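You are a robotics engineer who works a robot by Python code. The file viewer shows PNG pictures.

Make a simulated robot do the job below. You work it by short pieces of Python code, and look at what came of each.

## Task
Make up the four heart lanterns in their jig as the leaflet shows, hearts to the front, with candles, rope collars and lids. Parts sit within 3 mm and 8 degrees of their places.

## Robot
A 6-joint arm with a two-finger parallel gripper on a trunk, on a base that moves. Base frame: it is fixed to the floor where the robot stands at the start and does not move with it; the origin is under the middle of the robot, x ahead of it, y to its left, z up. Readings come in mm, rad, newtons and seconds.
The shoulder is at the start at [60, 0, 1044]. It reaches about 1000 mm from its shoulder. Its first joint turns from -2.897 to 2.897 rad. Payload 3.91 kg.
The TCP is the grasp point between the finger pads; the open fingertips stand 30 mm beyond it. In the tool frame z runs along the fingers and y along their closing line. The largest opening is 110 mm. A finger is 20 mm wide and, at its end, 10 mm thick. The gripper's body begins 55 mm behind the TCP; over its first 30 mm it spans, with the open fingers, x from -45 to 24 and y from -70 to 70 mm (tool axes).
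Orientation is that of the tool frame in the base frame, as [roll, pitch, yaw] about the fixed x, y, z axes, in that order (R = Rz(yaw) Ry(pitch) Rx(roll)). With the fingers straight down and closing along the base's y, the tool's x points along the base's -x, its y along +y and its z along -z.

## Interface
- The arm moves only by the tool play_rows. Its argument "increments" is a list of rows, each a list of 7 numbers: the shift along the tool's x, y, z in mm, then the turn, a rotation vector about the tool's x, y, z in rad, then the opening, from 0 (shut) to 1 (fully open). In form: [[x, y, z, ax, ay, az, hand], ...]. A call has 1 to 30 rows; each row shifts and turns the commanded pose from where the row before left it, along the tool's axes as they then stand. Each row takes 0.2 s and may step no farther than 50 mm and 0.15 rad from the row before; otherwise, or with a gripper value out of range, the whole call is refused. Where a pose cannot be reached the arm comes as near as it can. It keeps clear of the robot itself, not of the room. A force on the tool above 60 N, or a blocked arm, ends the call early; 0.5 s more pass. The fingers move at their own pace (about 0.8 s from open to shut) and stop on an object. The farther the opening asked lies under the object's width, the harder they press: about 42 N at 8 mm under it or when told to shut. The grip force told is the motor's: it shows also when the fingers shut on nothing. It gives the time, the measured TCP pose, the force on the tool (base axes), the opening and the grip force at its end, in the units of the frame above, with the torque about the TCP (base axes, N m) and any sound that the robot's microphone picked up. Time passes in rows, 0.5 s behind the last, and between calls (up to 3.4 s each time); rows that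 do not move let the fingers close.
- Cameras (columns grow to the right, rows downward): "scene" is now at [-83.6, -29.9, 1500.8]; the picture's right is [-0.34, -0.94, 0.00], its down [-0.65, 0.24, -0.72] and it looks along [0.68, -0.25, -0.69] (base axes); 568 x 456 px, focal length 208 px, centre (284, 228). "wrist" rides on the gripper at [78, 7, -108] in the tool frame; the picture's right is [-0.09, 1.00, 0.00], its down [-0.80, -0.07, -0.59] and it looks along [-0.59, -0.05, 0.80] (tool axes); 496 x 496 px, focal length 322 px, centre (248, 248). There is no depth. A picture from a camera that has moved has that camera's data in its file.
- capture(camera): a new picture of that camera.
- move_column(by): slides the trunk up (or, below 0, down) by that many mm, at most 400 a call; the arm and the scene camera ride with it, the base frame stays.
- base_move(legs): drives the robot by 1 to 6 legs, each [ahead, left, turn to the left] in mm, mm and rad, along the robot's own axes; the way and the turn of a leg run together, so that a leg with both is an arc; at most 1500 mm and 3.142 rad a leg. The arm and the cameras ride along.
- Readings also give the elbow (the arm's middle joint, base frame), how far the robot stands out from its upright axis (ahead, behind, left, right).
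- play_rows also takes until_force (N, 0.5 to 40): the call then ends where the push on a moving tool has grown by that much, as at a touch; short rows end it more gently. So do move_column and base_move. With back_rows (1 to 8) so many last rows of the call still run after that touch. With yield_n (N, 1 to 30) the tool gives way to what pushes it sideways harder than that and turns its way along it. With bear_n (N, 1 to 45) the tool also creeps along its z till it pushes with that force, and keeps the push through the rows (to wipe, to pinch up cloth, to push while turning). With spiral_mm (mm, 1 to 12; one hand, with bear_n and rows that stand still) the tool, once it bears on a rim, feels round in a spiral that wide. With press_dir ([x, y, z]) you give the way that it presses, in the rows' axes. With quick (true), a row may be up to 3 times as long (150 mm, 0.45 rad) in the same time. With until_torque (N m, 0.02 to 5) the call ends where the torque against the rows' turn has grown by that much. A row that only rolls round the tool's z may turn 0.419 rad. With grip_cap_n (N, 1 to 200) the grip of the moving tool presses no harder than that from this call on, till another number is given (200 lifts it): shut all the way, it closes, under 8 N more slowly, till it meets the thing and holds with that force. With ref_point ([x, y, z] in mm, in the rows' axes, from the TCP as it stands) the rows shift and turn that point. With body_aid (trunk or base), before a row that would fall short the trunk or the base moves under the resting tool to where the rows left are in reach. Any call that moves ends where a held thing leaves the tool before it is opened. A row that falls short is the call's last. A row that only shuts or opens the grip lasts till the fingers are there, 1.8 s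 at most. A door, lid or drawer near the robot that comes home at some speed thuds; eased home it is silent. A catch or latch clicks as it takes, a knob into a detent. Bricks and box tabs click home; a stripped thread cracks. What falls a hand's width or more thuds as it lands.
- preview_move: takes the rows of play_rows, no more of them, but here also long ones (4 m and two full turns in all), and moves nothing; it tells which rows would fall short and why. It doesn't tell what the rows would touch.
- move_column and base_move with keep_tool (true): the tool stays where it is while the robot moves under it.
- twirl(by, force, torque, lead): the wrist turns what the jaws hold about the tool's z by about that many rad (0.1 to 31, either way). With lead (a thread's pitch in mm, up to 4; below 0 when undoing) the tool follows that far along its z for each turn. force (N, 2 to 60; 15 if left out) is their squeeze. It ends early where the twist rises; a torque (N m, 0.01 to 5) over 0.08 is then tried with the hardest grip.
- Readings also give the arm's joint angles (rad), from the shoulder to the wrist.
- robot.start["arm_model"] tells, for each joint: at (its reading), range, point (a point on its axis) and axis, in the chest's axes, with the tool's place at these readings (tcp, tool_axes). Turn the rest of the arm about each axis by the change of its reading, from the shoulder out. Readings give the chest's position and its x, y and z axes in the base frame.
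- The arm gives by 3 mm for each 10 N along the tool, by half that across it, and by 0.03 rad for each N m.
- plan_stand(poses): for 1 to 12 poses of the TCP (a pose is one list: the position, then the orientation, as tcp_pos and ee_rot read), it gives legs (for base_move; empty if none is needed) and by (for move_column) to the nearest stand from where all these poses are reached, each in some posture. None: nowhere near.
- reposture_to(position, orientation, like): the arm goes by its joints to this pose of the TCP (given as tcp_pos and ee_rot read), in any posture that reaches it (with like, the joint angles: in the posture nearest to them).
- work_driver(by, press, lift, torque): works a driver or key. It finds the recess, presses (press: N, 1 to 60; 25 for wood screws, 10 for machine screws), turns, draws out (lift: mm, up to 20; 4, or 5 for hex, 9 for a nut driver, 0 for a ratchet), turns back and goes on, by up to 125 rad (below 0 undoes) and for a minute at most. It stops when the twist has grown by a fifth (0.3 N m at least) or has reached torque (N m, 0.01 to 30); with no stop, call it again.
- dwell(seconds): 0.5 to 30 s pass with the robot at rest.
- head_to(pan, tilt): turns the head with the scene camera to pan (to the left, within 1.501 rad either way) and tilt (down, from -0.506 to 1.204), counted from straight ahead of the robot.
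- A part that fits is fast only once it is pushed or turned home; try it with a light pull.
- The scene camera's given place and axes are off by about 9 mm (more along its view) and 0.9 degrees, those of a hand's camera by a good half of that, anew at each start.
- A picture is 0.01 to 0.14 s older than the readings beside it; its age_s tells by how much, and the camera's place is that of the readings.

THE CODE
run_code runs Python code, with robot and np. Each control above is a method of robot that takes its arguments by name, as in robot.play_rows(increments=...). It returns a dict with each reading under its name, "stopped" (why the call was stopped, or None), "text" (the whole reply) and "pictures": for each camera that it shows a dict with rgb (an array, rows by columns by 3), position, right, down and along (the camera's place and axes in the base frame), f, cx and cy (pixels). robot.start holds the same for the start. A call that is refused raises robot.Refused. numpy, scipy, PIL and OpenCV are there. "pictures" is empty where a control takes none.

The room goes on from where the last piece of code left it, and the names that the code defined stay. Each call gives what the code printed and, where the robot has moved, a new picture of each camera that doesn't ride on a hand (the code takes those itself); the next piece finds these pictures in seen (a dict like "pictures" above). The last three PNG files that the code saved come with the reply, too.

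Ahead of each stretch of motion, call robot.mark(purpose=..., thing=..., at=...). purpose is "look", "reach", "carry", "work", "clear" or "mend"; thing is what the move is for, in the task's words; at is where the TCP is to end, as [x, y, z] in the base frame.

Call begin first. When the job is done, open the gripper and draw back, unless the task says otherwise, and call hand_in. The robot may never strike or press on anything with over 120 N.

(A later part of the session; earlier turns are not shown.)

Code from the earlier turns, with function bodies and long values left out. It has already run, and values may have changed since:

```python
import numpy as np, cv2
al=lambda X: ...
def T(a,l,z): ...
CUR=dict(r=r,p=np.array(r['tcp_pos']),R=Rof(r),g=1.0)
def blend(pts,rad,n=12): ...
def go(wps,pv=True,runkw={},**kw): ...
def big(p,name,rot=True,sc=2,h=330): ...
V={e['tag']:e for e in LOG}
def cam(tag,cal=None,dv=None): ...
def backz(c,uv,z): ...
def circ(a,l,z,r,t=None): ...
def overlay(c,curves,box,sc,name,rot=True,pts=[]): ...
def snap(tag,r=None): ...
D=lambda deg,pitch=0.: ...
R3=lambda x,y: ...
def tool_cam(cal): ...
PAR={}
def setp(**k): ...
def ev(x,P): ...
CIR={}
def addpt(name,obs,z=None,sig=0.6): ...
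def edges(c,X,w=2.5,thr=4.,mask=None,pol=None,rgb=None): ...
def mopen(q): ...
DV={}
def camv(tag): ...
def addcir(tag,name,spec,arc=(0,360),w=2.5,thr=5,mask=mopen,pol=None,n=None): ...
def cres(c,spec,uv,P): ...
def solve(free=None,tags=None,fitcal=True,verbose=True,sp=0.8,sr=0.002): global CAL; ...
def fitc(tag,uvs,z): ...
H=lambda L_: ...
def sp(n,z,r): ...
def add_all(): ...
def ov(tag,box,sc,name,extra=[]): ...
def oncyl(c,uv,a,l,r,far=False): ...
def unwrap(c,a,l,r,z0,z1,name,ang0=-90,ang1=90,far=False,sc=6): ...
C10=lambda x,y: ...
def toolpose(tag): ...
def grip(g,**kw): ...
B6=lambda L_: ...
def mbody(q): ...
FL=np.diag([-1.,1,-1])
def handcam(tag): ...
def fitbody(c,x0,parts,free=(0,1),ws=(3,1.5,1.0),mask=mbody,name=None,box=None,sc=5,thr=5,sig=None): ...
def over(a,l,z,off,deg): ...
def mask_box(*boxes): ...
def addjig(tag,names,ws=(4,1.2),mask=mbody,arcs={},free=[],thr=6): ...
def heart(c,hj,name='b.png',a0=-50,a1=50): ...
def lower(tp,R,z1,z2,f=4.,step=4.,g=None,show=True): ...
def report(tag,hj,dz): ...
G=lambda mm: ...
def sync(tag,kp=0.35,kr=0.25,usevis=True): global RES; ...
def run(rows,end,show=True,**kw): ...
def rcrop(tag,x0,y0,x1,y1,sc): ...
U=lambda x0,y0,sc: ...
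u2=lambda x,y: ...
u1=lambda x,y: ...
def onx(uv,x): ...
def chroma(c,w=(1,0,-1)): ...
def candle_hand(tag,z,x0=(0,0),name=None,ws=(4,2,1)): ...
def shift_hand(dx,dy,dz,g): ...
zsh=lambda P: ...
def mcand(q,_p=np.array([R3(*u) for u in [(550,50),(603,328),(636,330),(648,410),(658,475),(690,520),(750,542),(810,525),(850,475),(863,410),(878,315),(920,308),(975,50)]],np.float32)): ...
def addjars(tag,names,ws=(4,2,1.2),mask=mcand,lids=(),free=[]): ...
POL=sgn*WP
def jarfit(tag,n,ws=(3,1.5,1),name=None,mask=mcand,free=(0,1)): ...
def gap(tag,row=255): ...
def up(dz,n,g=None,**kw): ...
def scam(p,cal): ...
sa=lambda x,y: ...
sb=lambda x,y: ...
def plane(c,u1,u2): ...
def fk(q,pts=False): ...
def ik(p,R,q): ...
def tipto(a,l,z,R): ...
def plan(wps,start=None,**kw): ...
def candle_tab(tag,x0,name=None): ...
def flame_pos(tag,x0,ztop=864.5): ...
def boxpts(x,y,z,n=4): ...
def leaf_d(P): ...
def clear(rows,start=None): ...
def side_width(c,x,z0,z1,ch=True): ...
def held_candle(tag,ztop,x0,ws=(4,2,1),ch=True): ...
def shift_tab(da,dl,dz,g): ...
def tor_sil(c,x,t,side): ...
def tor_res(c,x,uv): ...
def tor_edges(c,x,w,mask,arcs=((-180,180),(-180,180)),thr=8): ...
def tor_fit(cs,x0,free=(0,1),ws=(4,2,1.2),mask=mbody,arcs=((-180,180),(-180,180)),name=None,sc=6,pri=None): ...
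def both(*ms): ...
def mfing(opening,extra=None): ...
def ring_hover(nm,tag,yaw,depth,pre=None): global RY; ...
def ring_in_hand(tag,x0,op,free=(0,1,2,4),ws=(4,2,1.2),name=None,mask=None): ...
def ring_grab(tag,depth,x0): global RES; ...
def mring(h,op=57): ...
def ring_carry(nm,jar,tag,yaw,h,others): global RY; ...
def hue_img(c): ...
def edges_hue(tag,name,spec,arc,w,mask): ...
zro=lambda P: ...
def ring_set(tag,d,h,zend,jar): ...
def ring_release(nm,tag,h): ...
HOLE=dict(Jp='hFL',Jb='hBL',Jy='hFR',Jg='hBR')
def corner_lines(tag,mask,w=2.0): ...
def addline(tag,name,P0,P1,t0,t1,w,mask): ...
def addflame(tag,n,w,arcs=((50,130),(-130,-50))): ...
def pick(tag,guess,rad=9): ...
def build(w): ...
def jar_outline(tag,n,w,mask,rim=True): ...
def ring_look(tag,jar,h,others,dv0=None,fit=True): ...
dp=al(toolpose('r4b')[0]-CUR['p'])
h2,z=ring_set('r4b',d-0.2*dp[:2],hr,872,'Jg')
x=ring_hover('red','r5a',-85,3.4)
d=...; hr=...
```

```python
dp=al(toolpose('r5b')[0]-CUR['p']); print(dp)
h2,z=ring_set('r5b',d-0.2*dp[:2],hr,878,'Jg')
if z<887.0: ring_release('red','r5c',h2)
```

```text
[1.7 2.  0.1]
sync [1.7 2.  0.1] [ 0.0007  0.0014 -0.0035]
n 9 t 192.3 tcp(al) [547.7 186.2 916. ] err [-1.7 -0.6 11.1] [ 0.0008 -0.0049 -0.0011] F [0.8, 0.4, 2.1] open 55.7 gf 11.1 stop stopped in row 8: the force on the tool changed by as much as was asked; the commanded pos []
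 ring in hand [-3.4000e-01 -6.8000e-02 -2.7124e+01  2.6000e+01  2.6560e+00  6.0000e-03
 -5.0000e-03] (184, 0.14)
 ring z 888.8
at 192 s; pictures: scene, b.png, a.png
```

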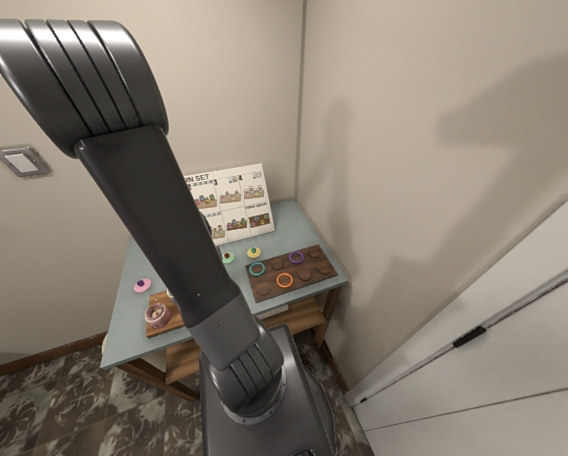

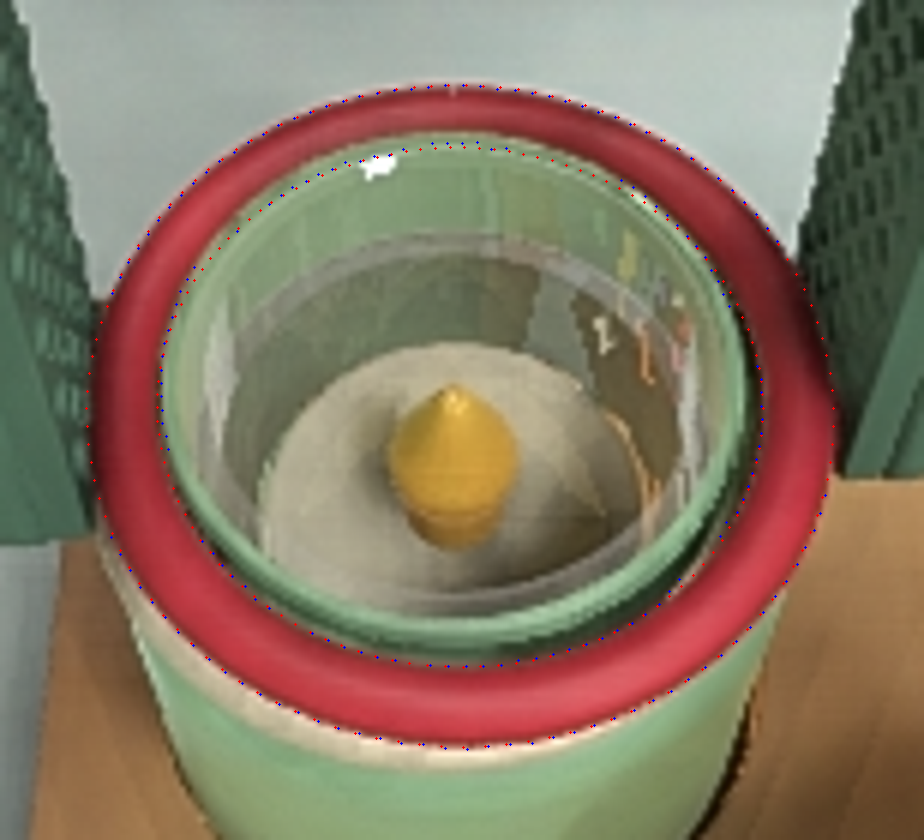

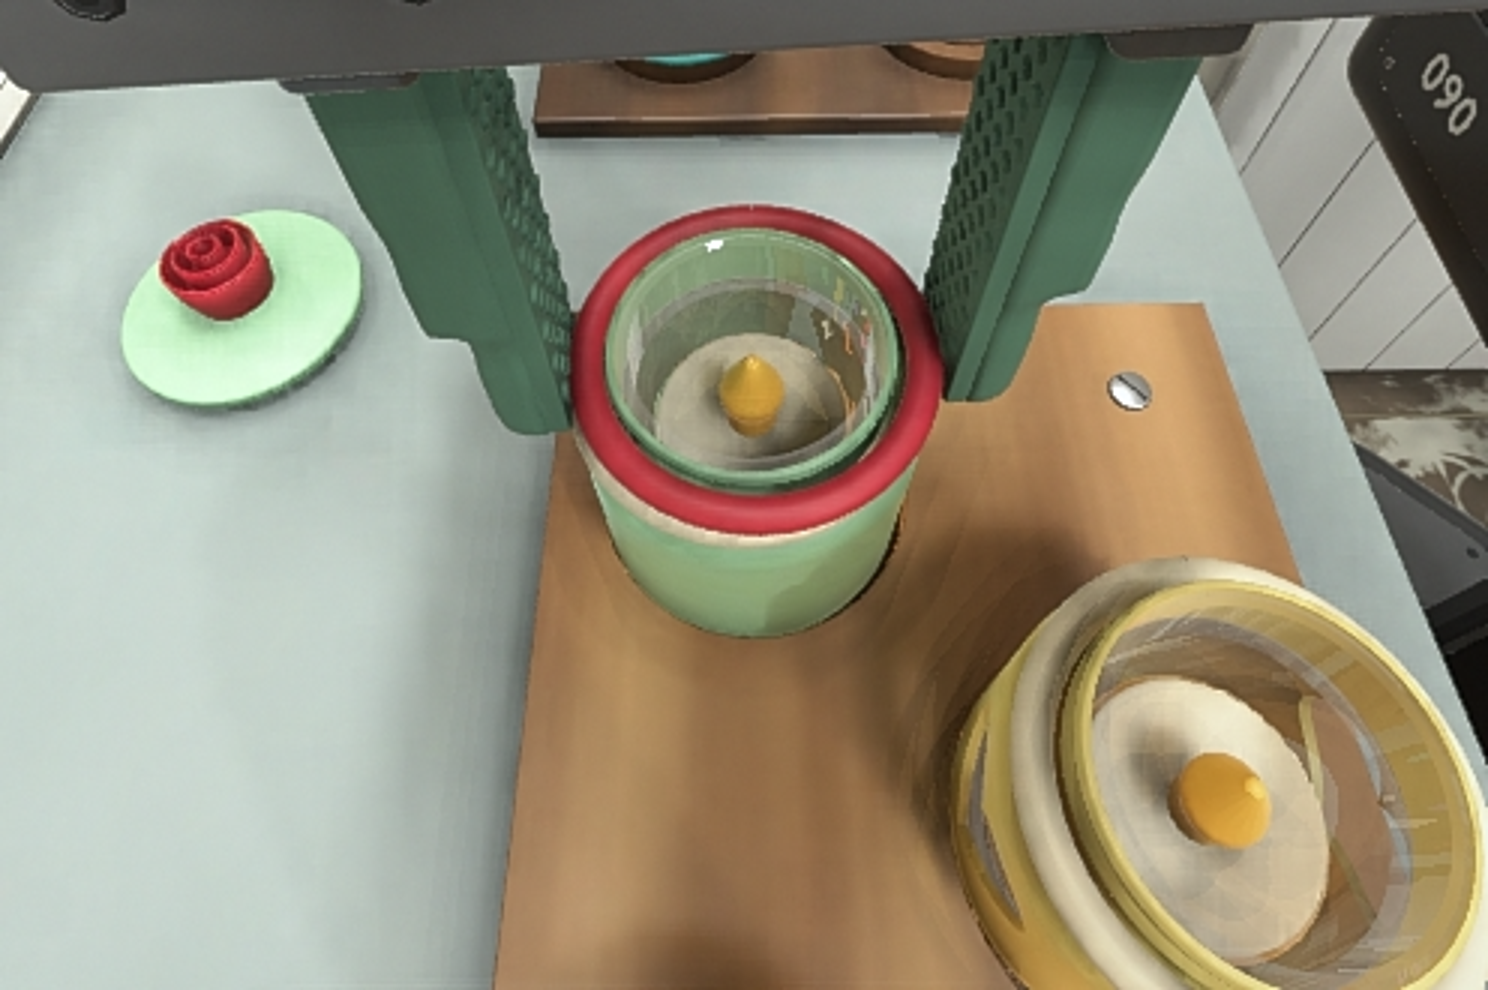

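```python
def rim_in_hand(tag,x0,op=57,name=None,ws=(3,1.5,1.0)):
    f=fitbody(handcam(tag),x0,[(0,22.1,(100,260)),(0,21.0,(-70,70),POL)],free=(0,1,2),ws=ws,mask=mfing(op),name=name,sc=6)
    return f
for t,x0,n in (('r4b2',(0,0,-16),'b.png'),('r5b2',(0.5,0.5,-23.5),'c.png')):
    print(t,rim_in_hand(t,x0,name=n))
for t in ('r1b2','r2b2','r3b2'):
    if t in V: print(t,rim_in_hand(t,(0,0,-15)),tor_fit(handcam(t),(0,0,-26,26,2.72,0,0),free=(0,1,2),mask=mfing(57),ws=(3,1.5,1.2),arcs=((-100,100),(-60,60)))[0].round(2),V[t]['tcp'][2])
print(CUR['r']['text'])
```

```text
r4b2 (array([ -0.42838972,  -0.81259702, -17.13663652,   0.        ]), 170, 0.19)
r5b2 (array([-1.62043146e-02,  5.95320489e-01, -2.44676062e+01,  0.00000000e+00]), 171, 0.11)
r1b2 (array([ -0.13072161,   0.18337142, -15.99504825,   0.        ]), 157, 0.28) [  1.41  -0.57 -28.1   26.     2.72   0.     0.  ] 906.0
r2b2 (array([ -0.82423972,   0.17792803, -15.22413123,   0.        ]), 164, 0.18) [  0.6   -0.44 -27.55  26.     2.72   0.     0.  ] 905.2
r3b2 (array([  1.74613451,   0.09253388, -18.61842036,   0.        ]), 175, 0.22) [ -0.07  -0.34 -23.27  26.     2.72   0.     0.  ] 904.6
t: 192.3
tcp_pos: [578.5, -1.9, 916.0]
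ee_rot: [3.137, -0.002, 1.326]
contact_force: [0.8, 0.4, 2.1]
ft_torque: [0.01, -0.06, -0.02]
opening: 55.7
gripper_force: 11.1
joint angles: [-0.386, 0.482, 0.0, 2.073, 0.002, 0.581, 1.868]
elbow: [415.5, 54.4, 1445.9]
joints allow a turn about the tool's z of: [1.047, -4.887]
trunk travel left (down, up): [-459.0, 81.0]
robot x, y, heading: [205.3, 66.4, -0.336]
stands out: [433.0, 280.0, 280.0, 280.0]
chest position: [205.9, 65.2, 1043.1]
chest axes: [[0.9455, -0.3256, -0.0006], [0.3256, 0.9455, -0.0004], [0.0006, 0.0002, 1.0]]
head pan, tilt: [-0.349, 0.766]
stopped in row 8: the force on the tool changed by as much as was asked; the commanded pose now lies on the row's line, as far along as the tool got
at 192 s; pictures: b.png, c.png
```

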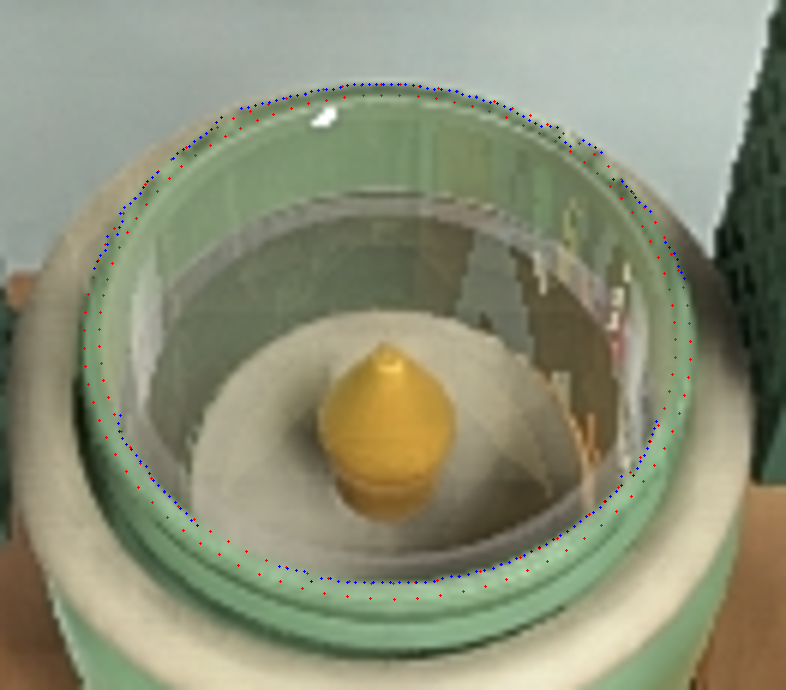

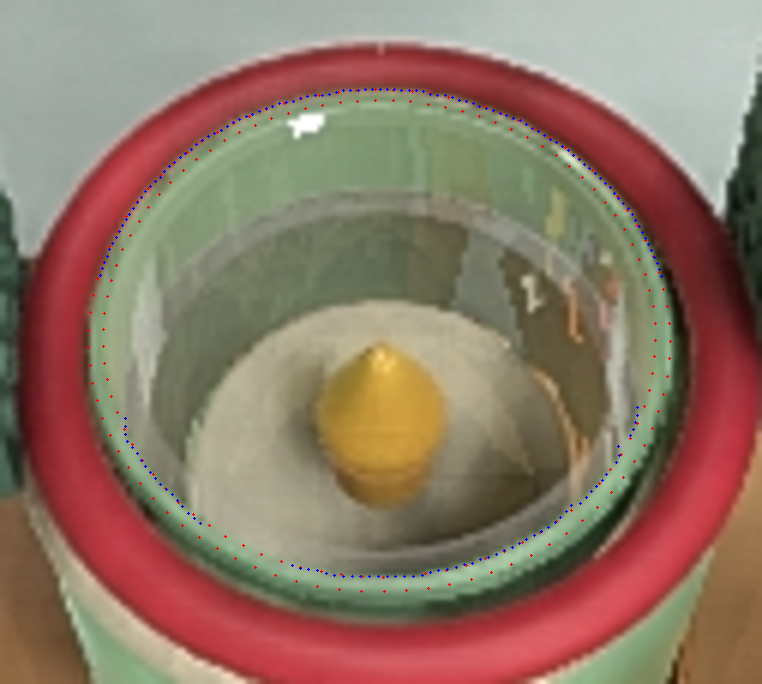

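```python
ring_release('red','r5c',h2)
print(rim_in_hand('r5c',(0,0.6,-24.4),op=70))
print(tor_fit(handcam('r5c'),(0,0,-28,26,2.66,0,0),free=(0,1,2,5,6),mask=mfing(70),ws=(3,1.5,1.2),arcs=((-180,180),(-60,60)),name='c.png'))
big(V['r5c']['p'],'a.png',sc=3)
```

```text
n 1 t 192.8 tcp(al) [548.  185.9 914.7] err [-1.3 -0.9 -1.3] [ 0.0008 -0.0049 -0.0011] F [0.1, -1.0, -0.4] open 69.8 gf 0.0 stop  []
 after release [ -0.24  -0.1  -29.96  26.     2.77] (103, 0.2)
sync [-1.7 -1.2 -0.6] [ 0.0003 -0.004  -0.0003]
(array([ -0.74703565,   0.92911501, -24.00763003,   0.        ]), 179, 0.13)
(array([-5.90088847e-01, -6.40034545e-02, -2.91850525e+01,  2.60000000e+01,
        2.66000000e+00, -1.52374965e-02,  9.13790272e-03]), 158, 0.08)
at 193 s; pictures: scene, c.png, a.png
```

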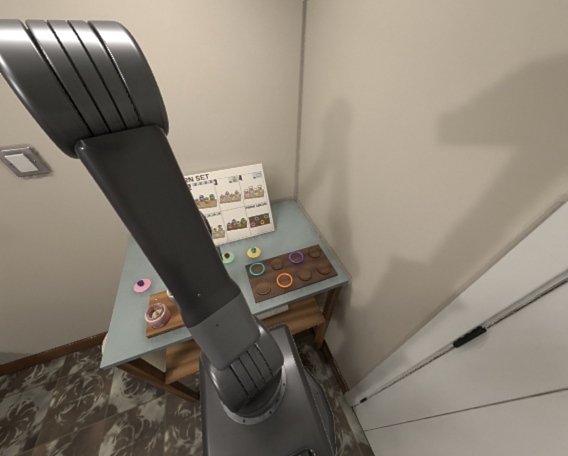

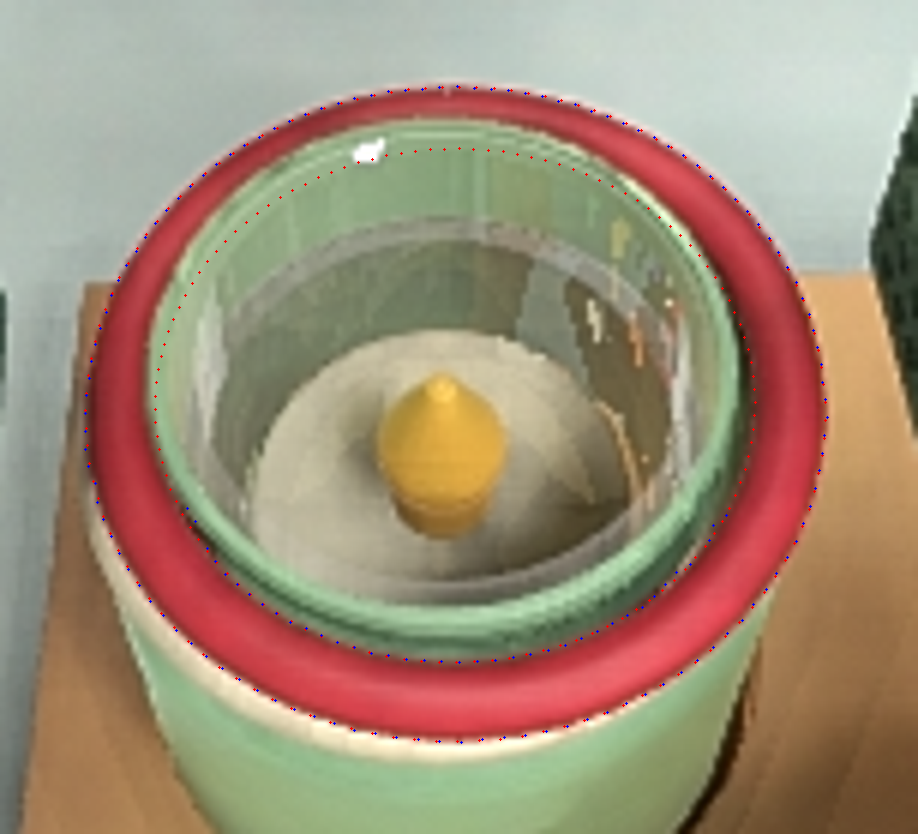

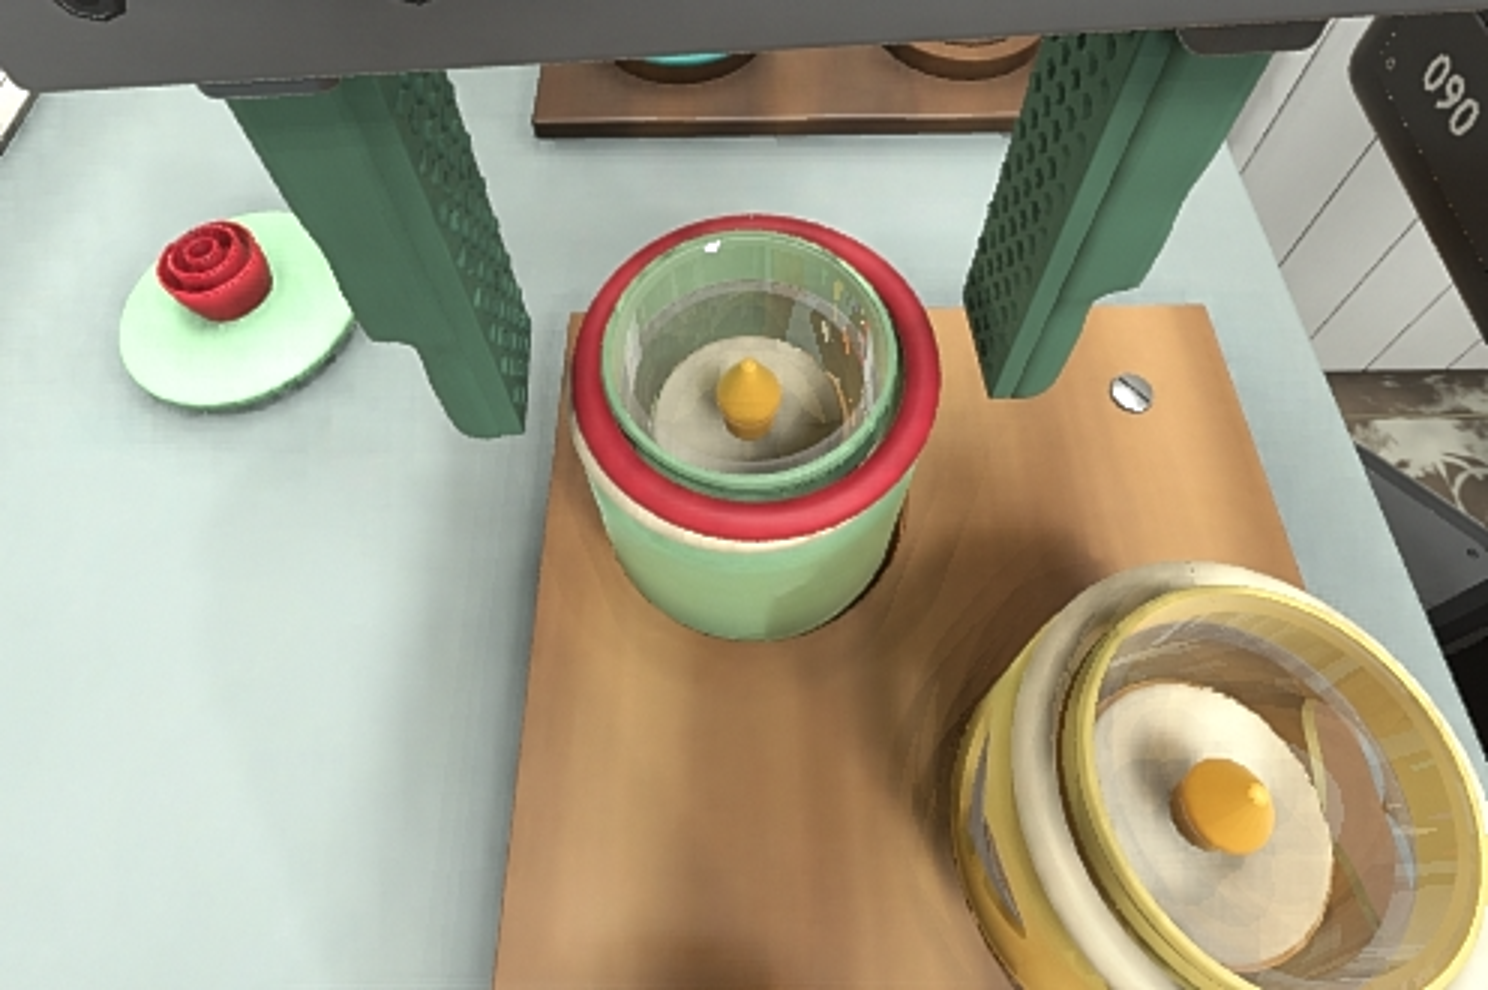

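```python
x=ring_hover('teal','r6a',0,3.4)
```

```text
{'right': (239, 'body', [569.0, 37.0, 882.0]), 'back': (320, 'body', [558.0, 118.0, 942.0]), 'leaflet': (161, 'fing', [569.0, 37.0, 882.0])} q [ 0.08  0.61  0.    2.01 -0.    0.52 -0.08]
n 16 t 197.0 tcp(al) [571.1  35.9 883.4] err [ 1.8 -1.1  1.1] [ 0.0037 -0.0034 -0.0026] F [-0.4, 0.0, 0.6] open 69.8 gf 0.0 stop  []
ring [570.6  37.7 835.7] (239, 0.28) z free [570.6  37.7 835.7] tool [570.4  36.1 882.7]
at 197 s; pictures: scene, b.png, a.png
```

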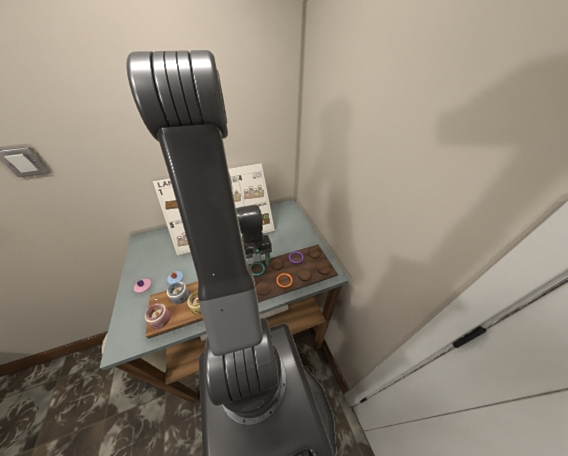

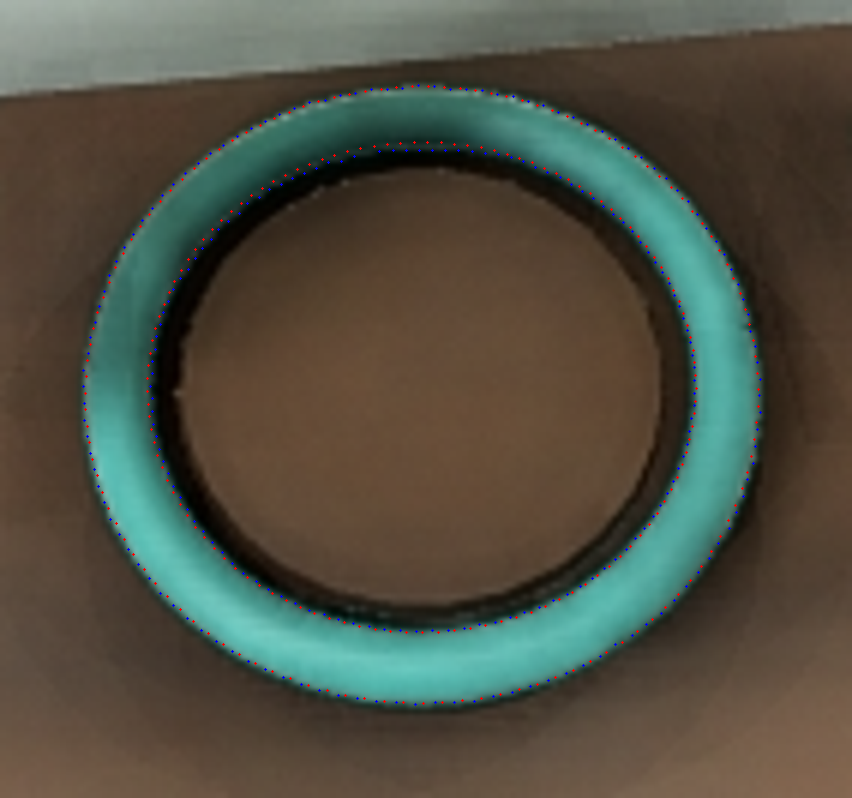

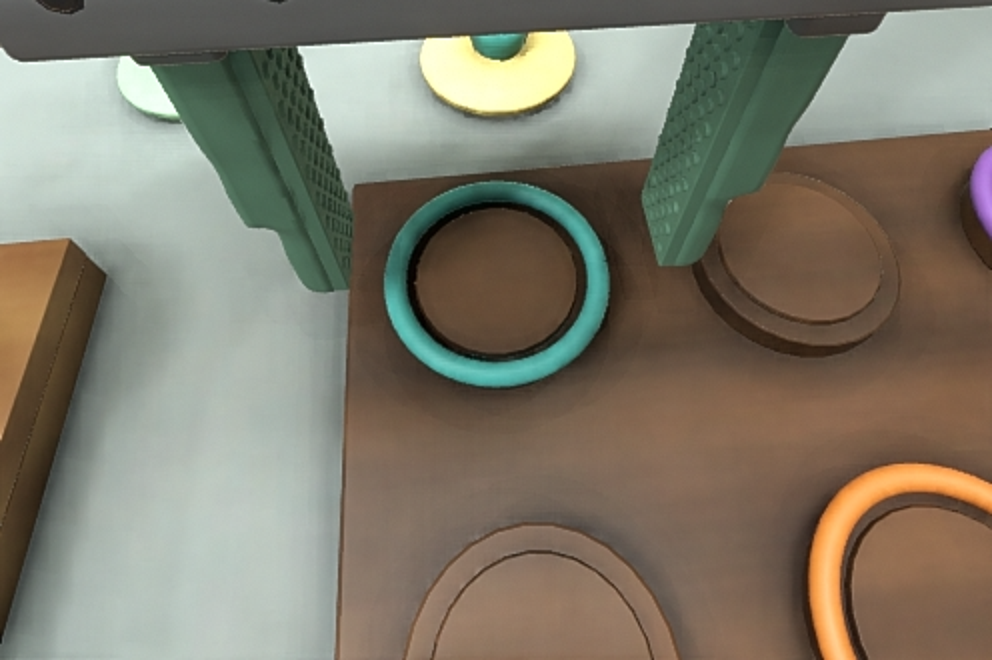

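```python
ring_look.__defaults__=([(0,0),(1.5,0),(0,1.5),(-1.5,0),(0,-1.5),(1.5,1.5),(-1.5,1.5),(1.5,-1.5),(-1.5,-1.5)],True)
hr=ring_grab('r6a',3.3,x)
if CUR['g']==0: hr,d=ring_carry('teal','Jy','r6b',0,hr,['Jg','Jb','Jp'])
```

```text
ring in hand [  0.057   1.475 -47.128  26.      2.768] (240, 0.12)
sync [ 1.4 -1.   0.7] [ 0.0026 -0.0025 -0.002 ]
n 3 t 198.0 tcp(al) [568.8  38.2 861.2] err [-1.6  0.4 -1.2] [ 0.0043 -0.0015 -0.0026] F [0.7, -0.2, 0.4] open 69.8 gf 0.0 stop  []
 ring in hand [  1.149  -0.102 -25.988  26.      2.779] (240, 0.15)
n 1 t 199.5 tcp(al) [568.6  38.7 860.7] err [-1.9  0.9 -1.7] [ 0.0009 -0.0024  0.0074] F [0.6, 0.0, -0.5] open 56.7 gf 7.3 stop  []
 ring in hand [  1.172  -0.089 -25.559  26.      2.793] (212, 0.15)
sync [-1.6  0.4 -1.6] [ 0.0001 -0.0018  0.0067]
{'right': (240, 'body', [570.0, 38.0, 904.0]), 'back': (328, 'arm', [570.0, 38.0, 877.0]), 'leaflet': (157, 'fing', [570.0, 38.0, 877.0])} q [-0.67  0.37  0.    2.16 -0.    0.61  0.67]
n 10 t 202.5 tcp(al) [487.7 246.  933.2] err [ 0.  -0.5 -1.1] [ 0.0009 -0.0024  0.0074] F [-0.4, -0.1, 0.4] open 56.7 gf 8.3 stop  []
 ring in hand [ 1.0450e+00 -1.5000e-02 -2.5249e+01  2.6000e+01  2.7930e+00 -5.0000e-03
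  1.1000e-02] (206, 0.32)
[(141, [1.4, 0.5, -0.7]), (138, [1.4, 0.5, -0.7]), (67, [0.0, 1.5, -0.3]), (131, [1.2, 0.3, -0.7]), (150, [1.3, 0.3, -0.6]), (134, [1.4, 0.6, -0.8]), (64, [0.1, 1.7, 0.5]), (159, [1.3, 0.4, -0.6]), (100, [-0.4, -0.5, -0.2])]
 DV [ 1.2992e+00  3.5660e-01 -5.4610e-01 -2.4000e-03  4.4000e-03  1.1000e-03]
 ring [489.1 245.9 907.5] jar [488.4 245.9] (86, 0.36) was [488.9 246.3] tilt [-0.7 -2.9]
 shift [-0.48  0.25]
at 203 s; pictures: scene, b.png, a.png
```

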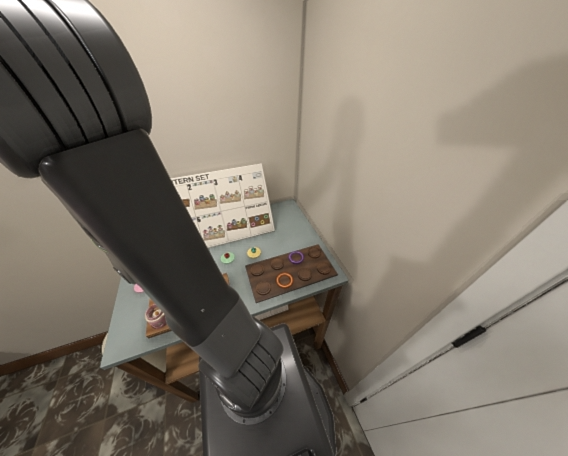

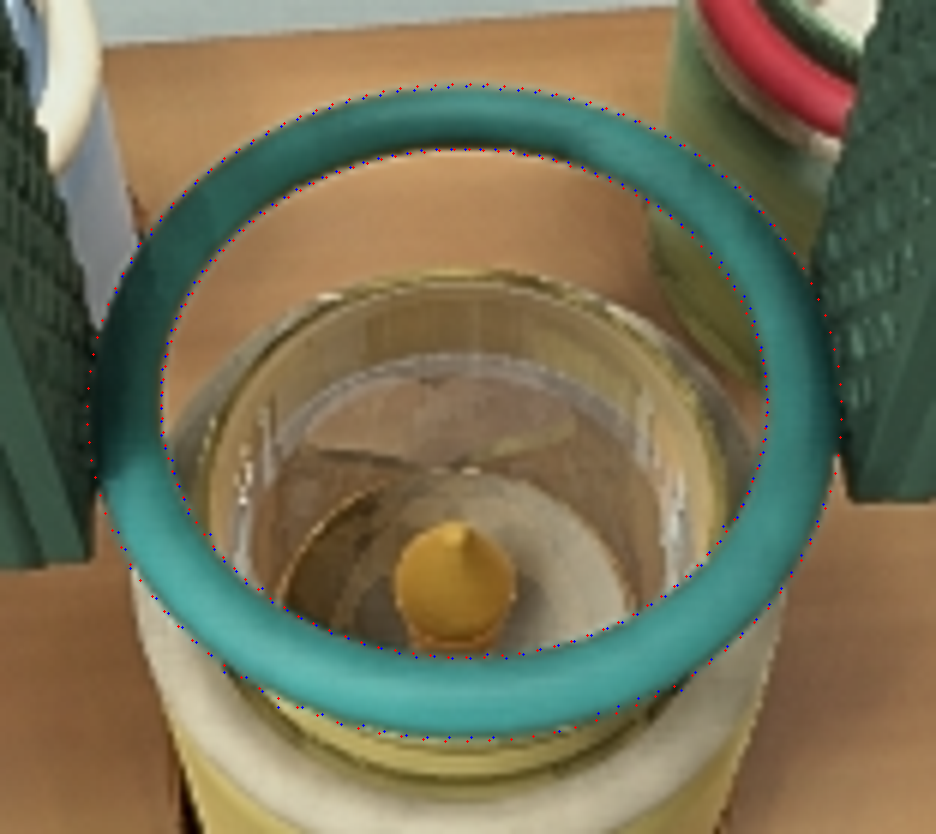

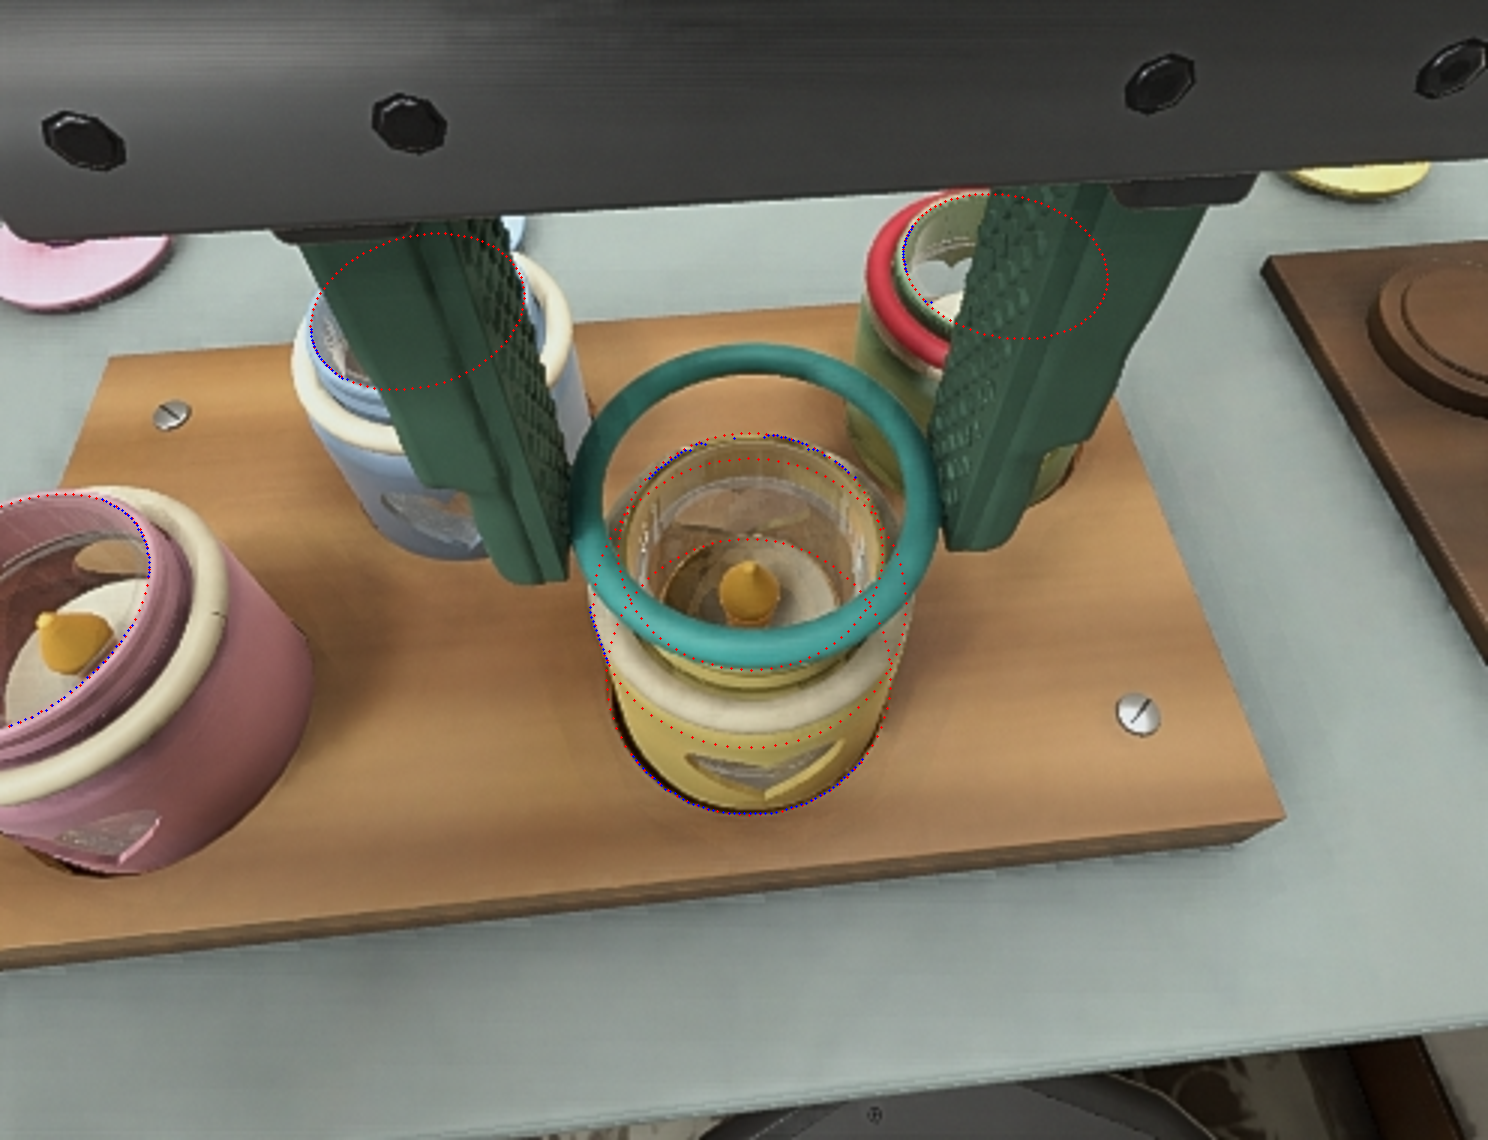

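```python
def set_col(nm,jar,t,d,hr):
    h2,z=ring_set(t+'b',d,hr,878,jar)
    f=rim_in_hand(t+'b2',(h2[0],h2[1],h2[2]+890.7-z)); print(' rim',f[0].round(2),f[1:],'ring-rim',(h2[:3]-f[0][:3]).round(2))
    if z<889.2 and h2[2]-f[0][2]<-1.5:
        ring_release(nm,t+'c',h2)
        f=rim_in_hand(t+'c',f[0][:3],op=70)
        g=tor_fit(handcam(t+'c'),(h2[0],h2[1],f[0][2]-5,26,2.7,0,0),free=(0,1,2,5,6),mask=mfing(70),ws=(3,1.5,1.2),arcs=((-180,180),(-60,60)),name='c.png')
        print(' released: ring-rim',(g[0][:3]-f[0][:3]).round(2),'tilt',g[0][5:7].round(3),g[1:],f[1:]); big(V[t+'c']['p'],'a.png',sc=3)
    return h2,z
h2,z=set_col('teal','Jy','r6',d,hr)
```

```text
sync [ 0.4 -0.5 -1.5] [-0.0026  0.0016  0.0075]
n 9 t 204.5 tcp(al) [486.2 246.6 914.5] err [-1.2  0.2 11.3] [-0.0025 -0.0023 -0.0036] F [0.0, -0.8, 1.8] open 56.7 gf 7.8 stop stopped in row 7: the force on the tool changed by as much as was asked; the commanded pos []
 ring in hand [ 1.4310e+00 -5.8000e-02 -2.5922e+01  2.6000e+01  2.7930e+00  2.0000e-03
 -4.2000e-02] (186, 0.24)
 ring z 888.6
 rim [  3.27  -0.56 -27.94   0.  ] (156, 0.17) ring-rim [-1.83  0.5   2.02]
at 204 s; pictures: scene, b.png, a.png
```

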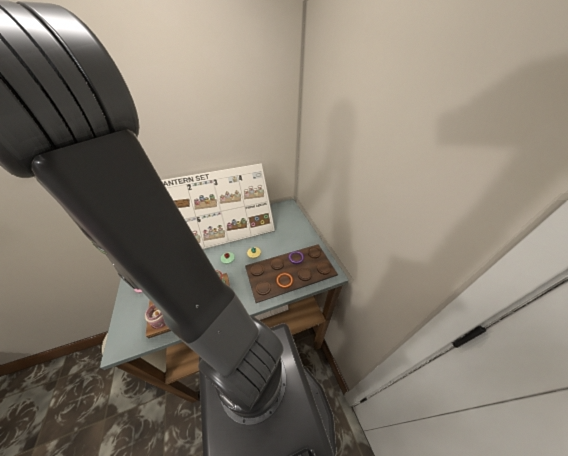

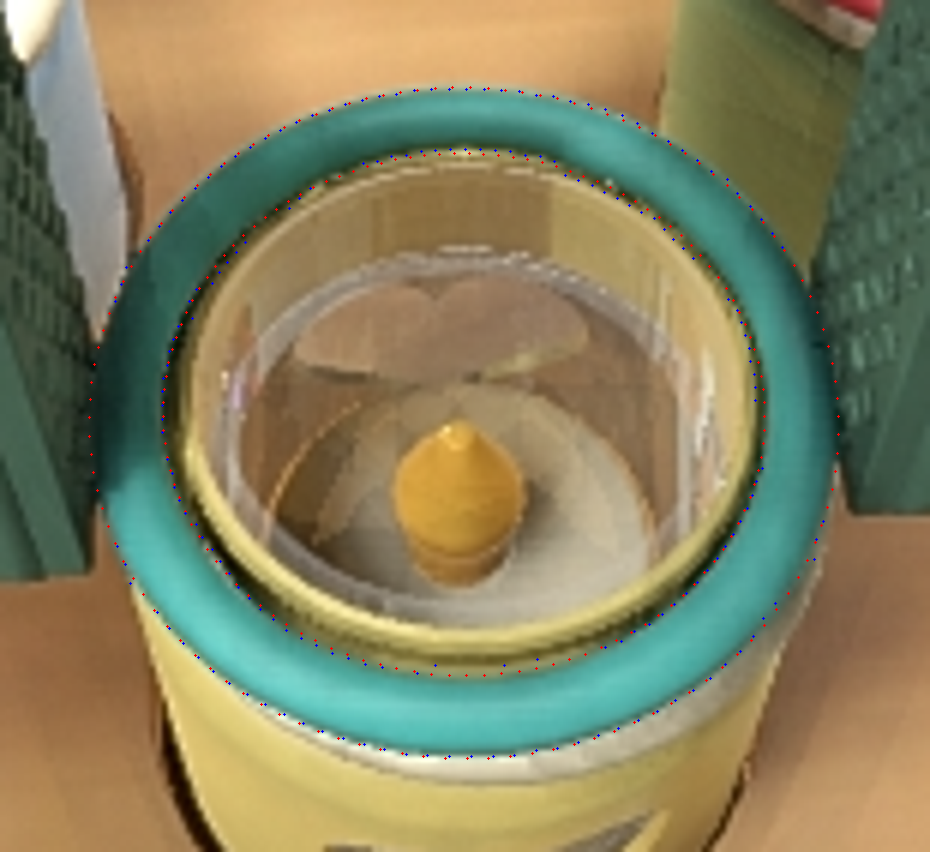

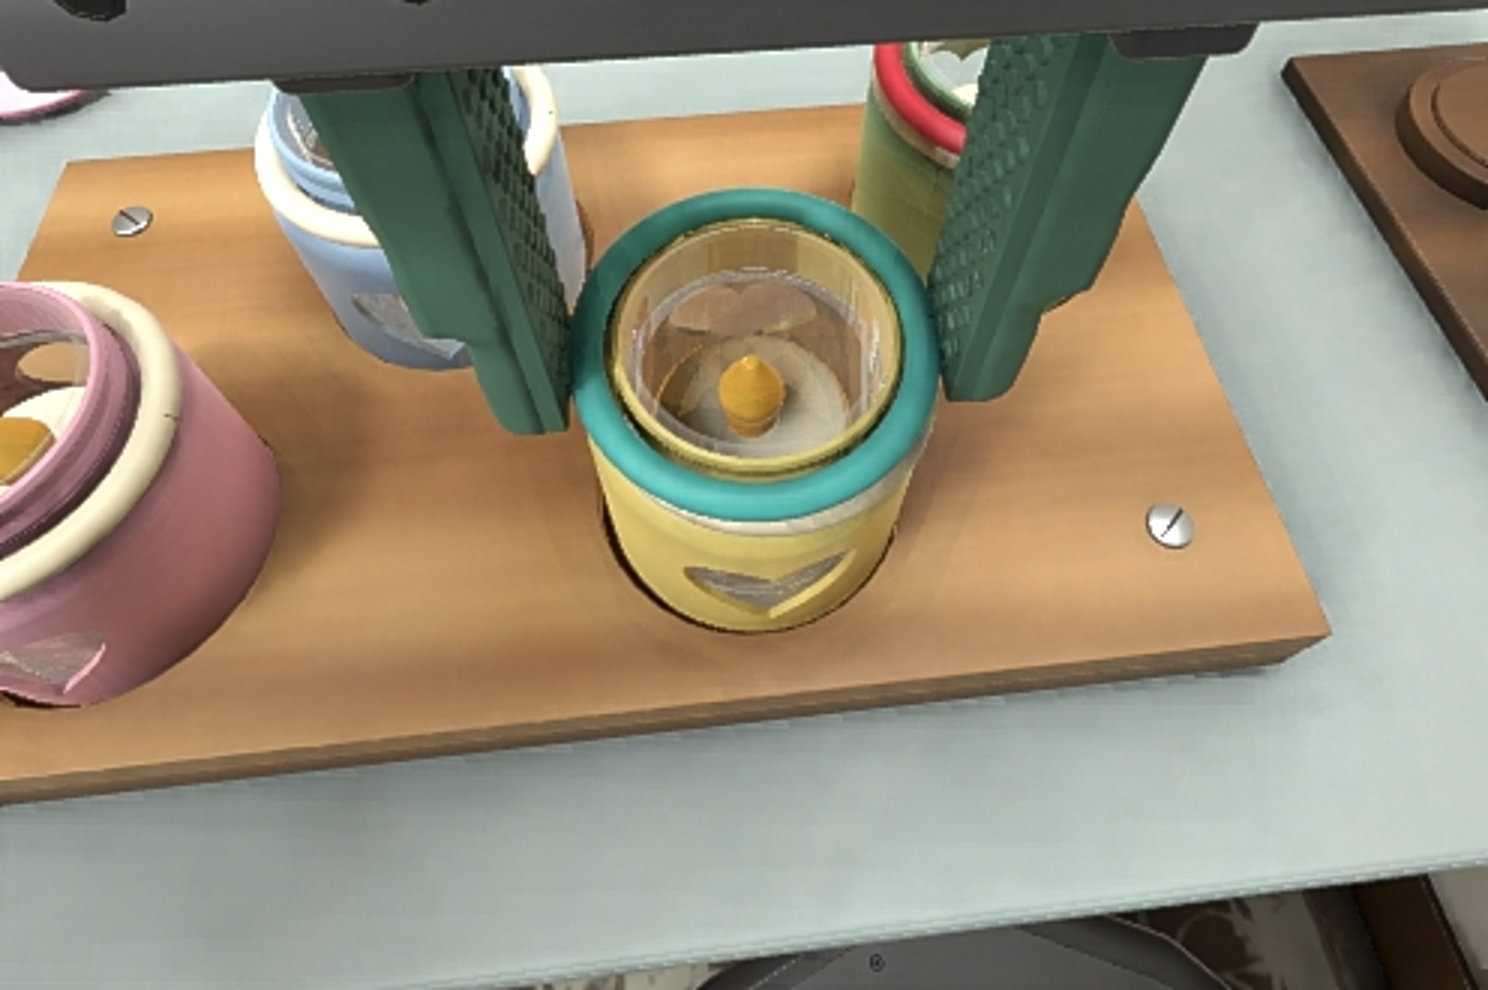

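```python
tag='r6b2'; m=mring(h2); m0=mfing(57)
def locate(tag,jars,holes,m,cands=((0,0),(1.3,0.4),(2.5,0.4),(1.3,-1),(1.3,1.7)),extra=None):
    def once(dv,ws):
        for k in [k for k in CIR if k[0]==tag]: del CIR[k]
        DV[tag]=np.array(dv,float)
        for w in ws:
            for n in jars: addcir(tag,n+'in',sp(n,'zr2','ri'),arc=(-80,80),w=w,thr=6,mask=m,pol=POL)
            for n in holes: addcir(tag,'hole'+n,sp(HOLE[n],'zj','rh'),arc=(-60,60),w=min(w,3),mask=m,thr=8)
            if extra: extra(tag,w)
            solve(free=[],tags=[tag],fitcal=False,verbose=False)
        c=camv(tag); e=np.concatenate([cres(c,s_,uv,PAR) for (t,n),(s_,uv) in CIR.items() if t==tag])
        return int((abs(e)<0.5).sum()),DV[tag].copy()
    cs=[once([a,l,0,0,0,0],(2.5,1.3,1.0)) for a,l in cands]
    print([(n,v[:3].round(1).tolist()) for n,v in cs]); once(max(cs,key=lambda t:t[0])[1],(1.3,1.0)); print('DV',DV[tag].round(4))
locate(tag,['Jy','Jp','Jg','Jb'],['Jy','Jp','Jb'],m0)
tp_,R_=toolpose(tag); print('tool',al(tp_),'ring',al(tp_+R_@FL@h2[:3]))
ov(tag,(0,0,496,330),3,'a.png',extra=[circ(PAR['Jy_a'],PAR['Jy_l'],PAR['zr2'],22.1)])
ov(tag,(170,170,320,320),8,'b.png',extra=[circ(PAR['Jy_a'],PAR['Jy_l'],PAR['zr2'],22.1)])
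```

```text
[(202, [0.7, 1.2, -0.2]), (205, [0.7, 1.2, -0.2]), (210, [0.7, 1.2, -0.2]), (153, [1.1, 0.9, -0.9]), (205, [0.7, 1.2, -0.2])]
DV [ 0.7348  1.2199 -0.1798 -0.004   0.0018 -0.0031]
tool [487.3 246.7 914.4] ring [488.8 246.4 888.5]
at 204 s; pictures: a.png, b.png
```

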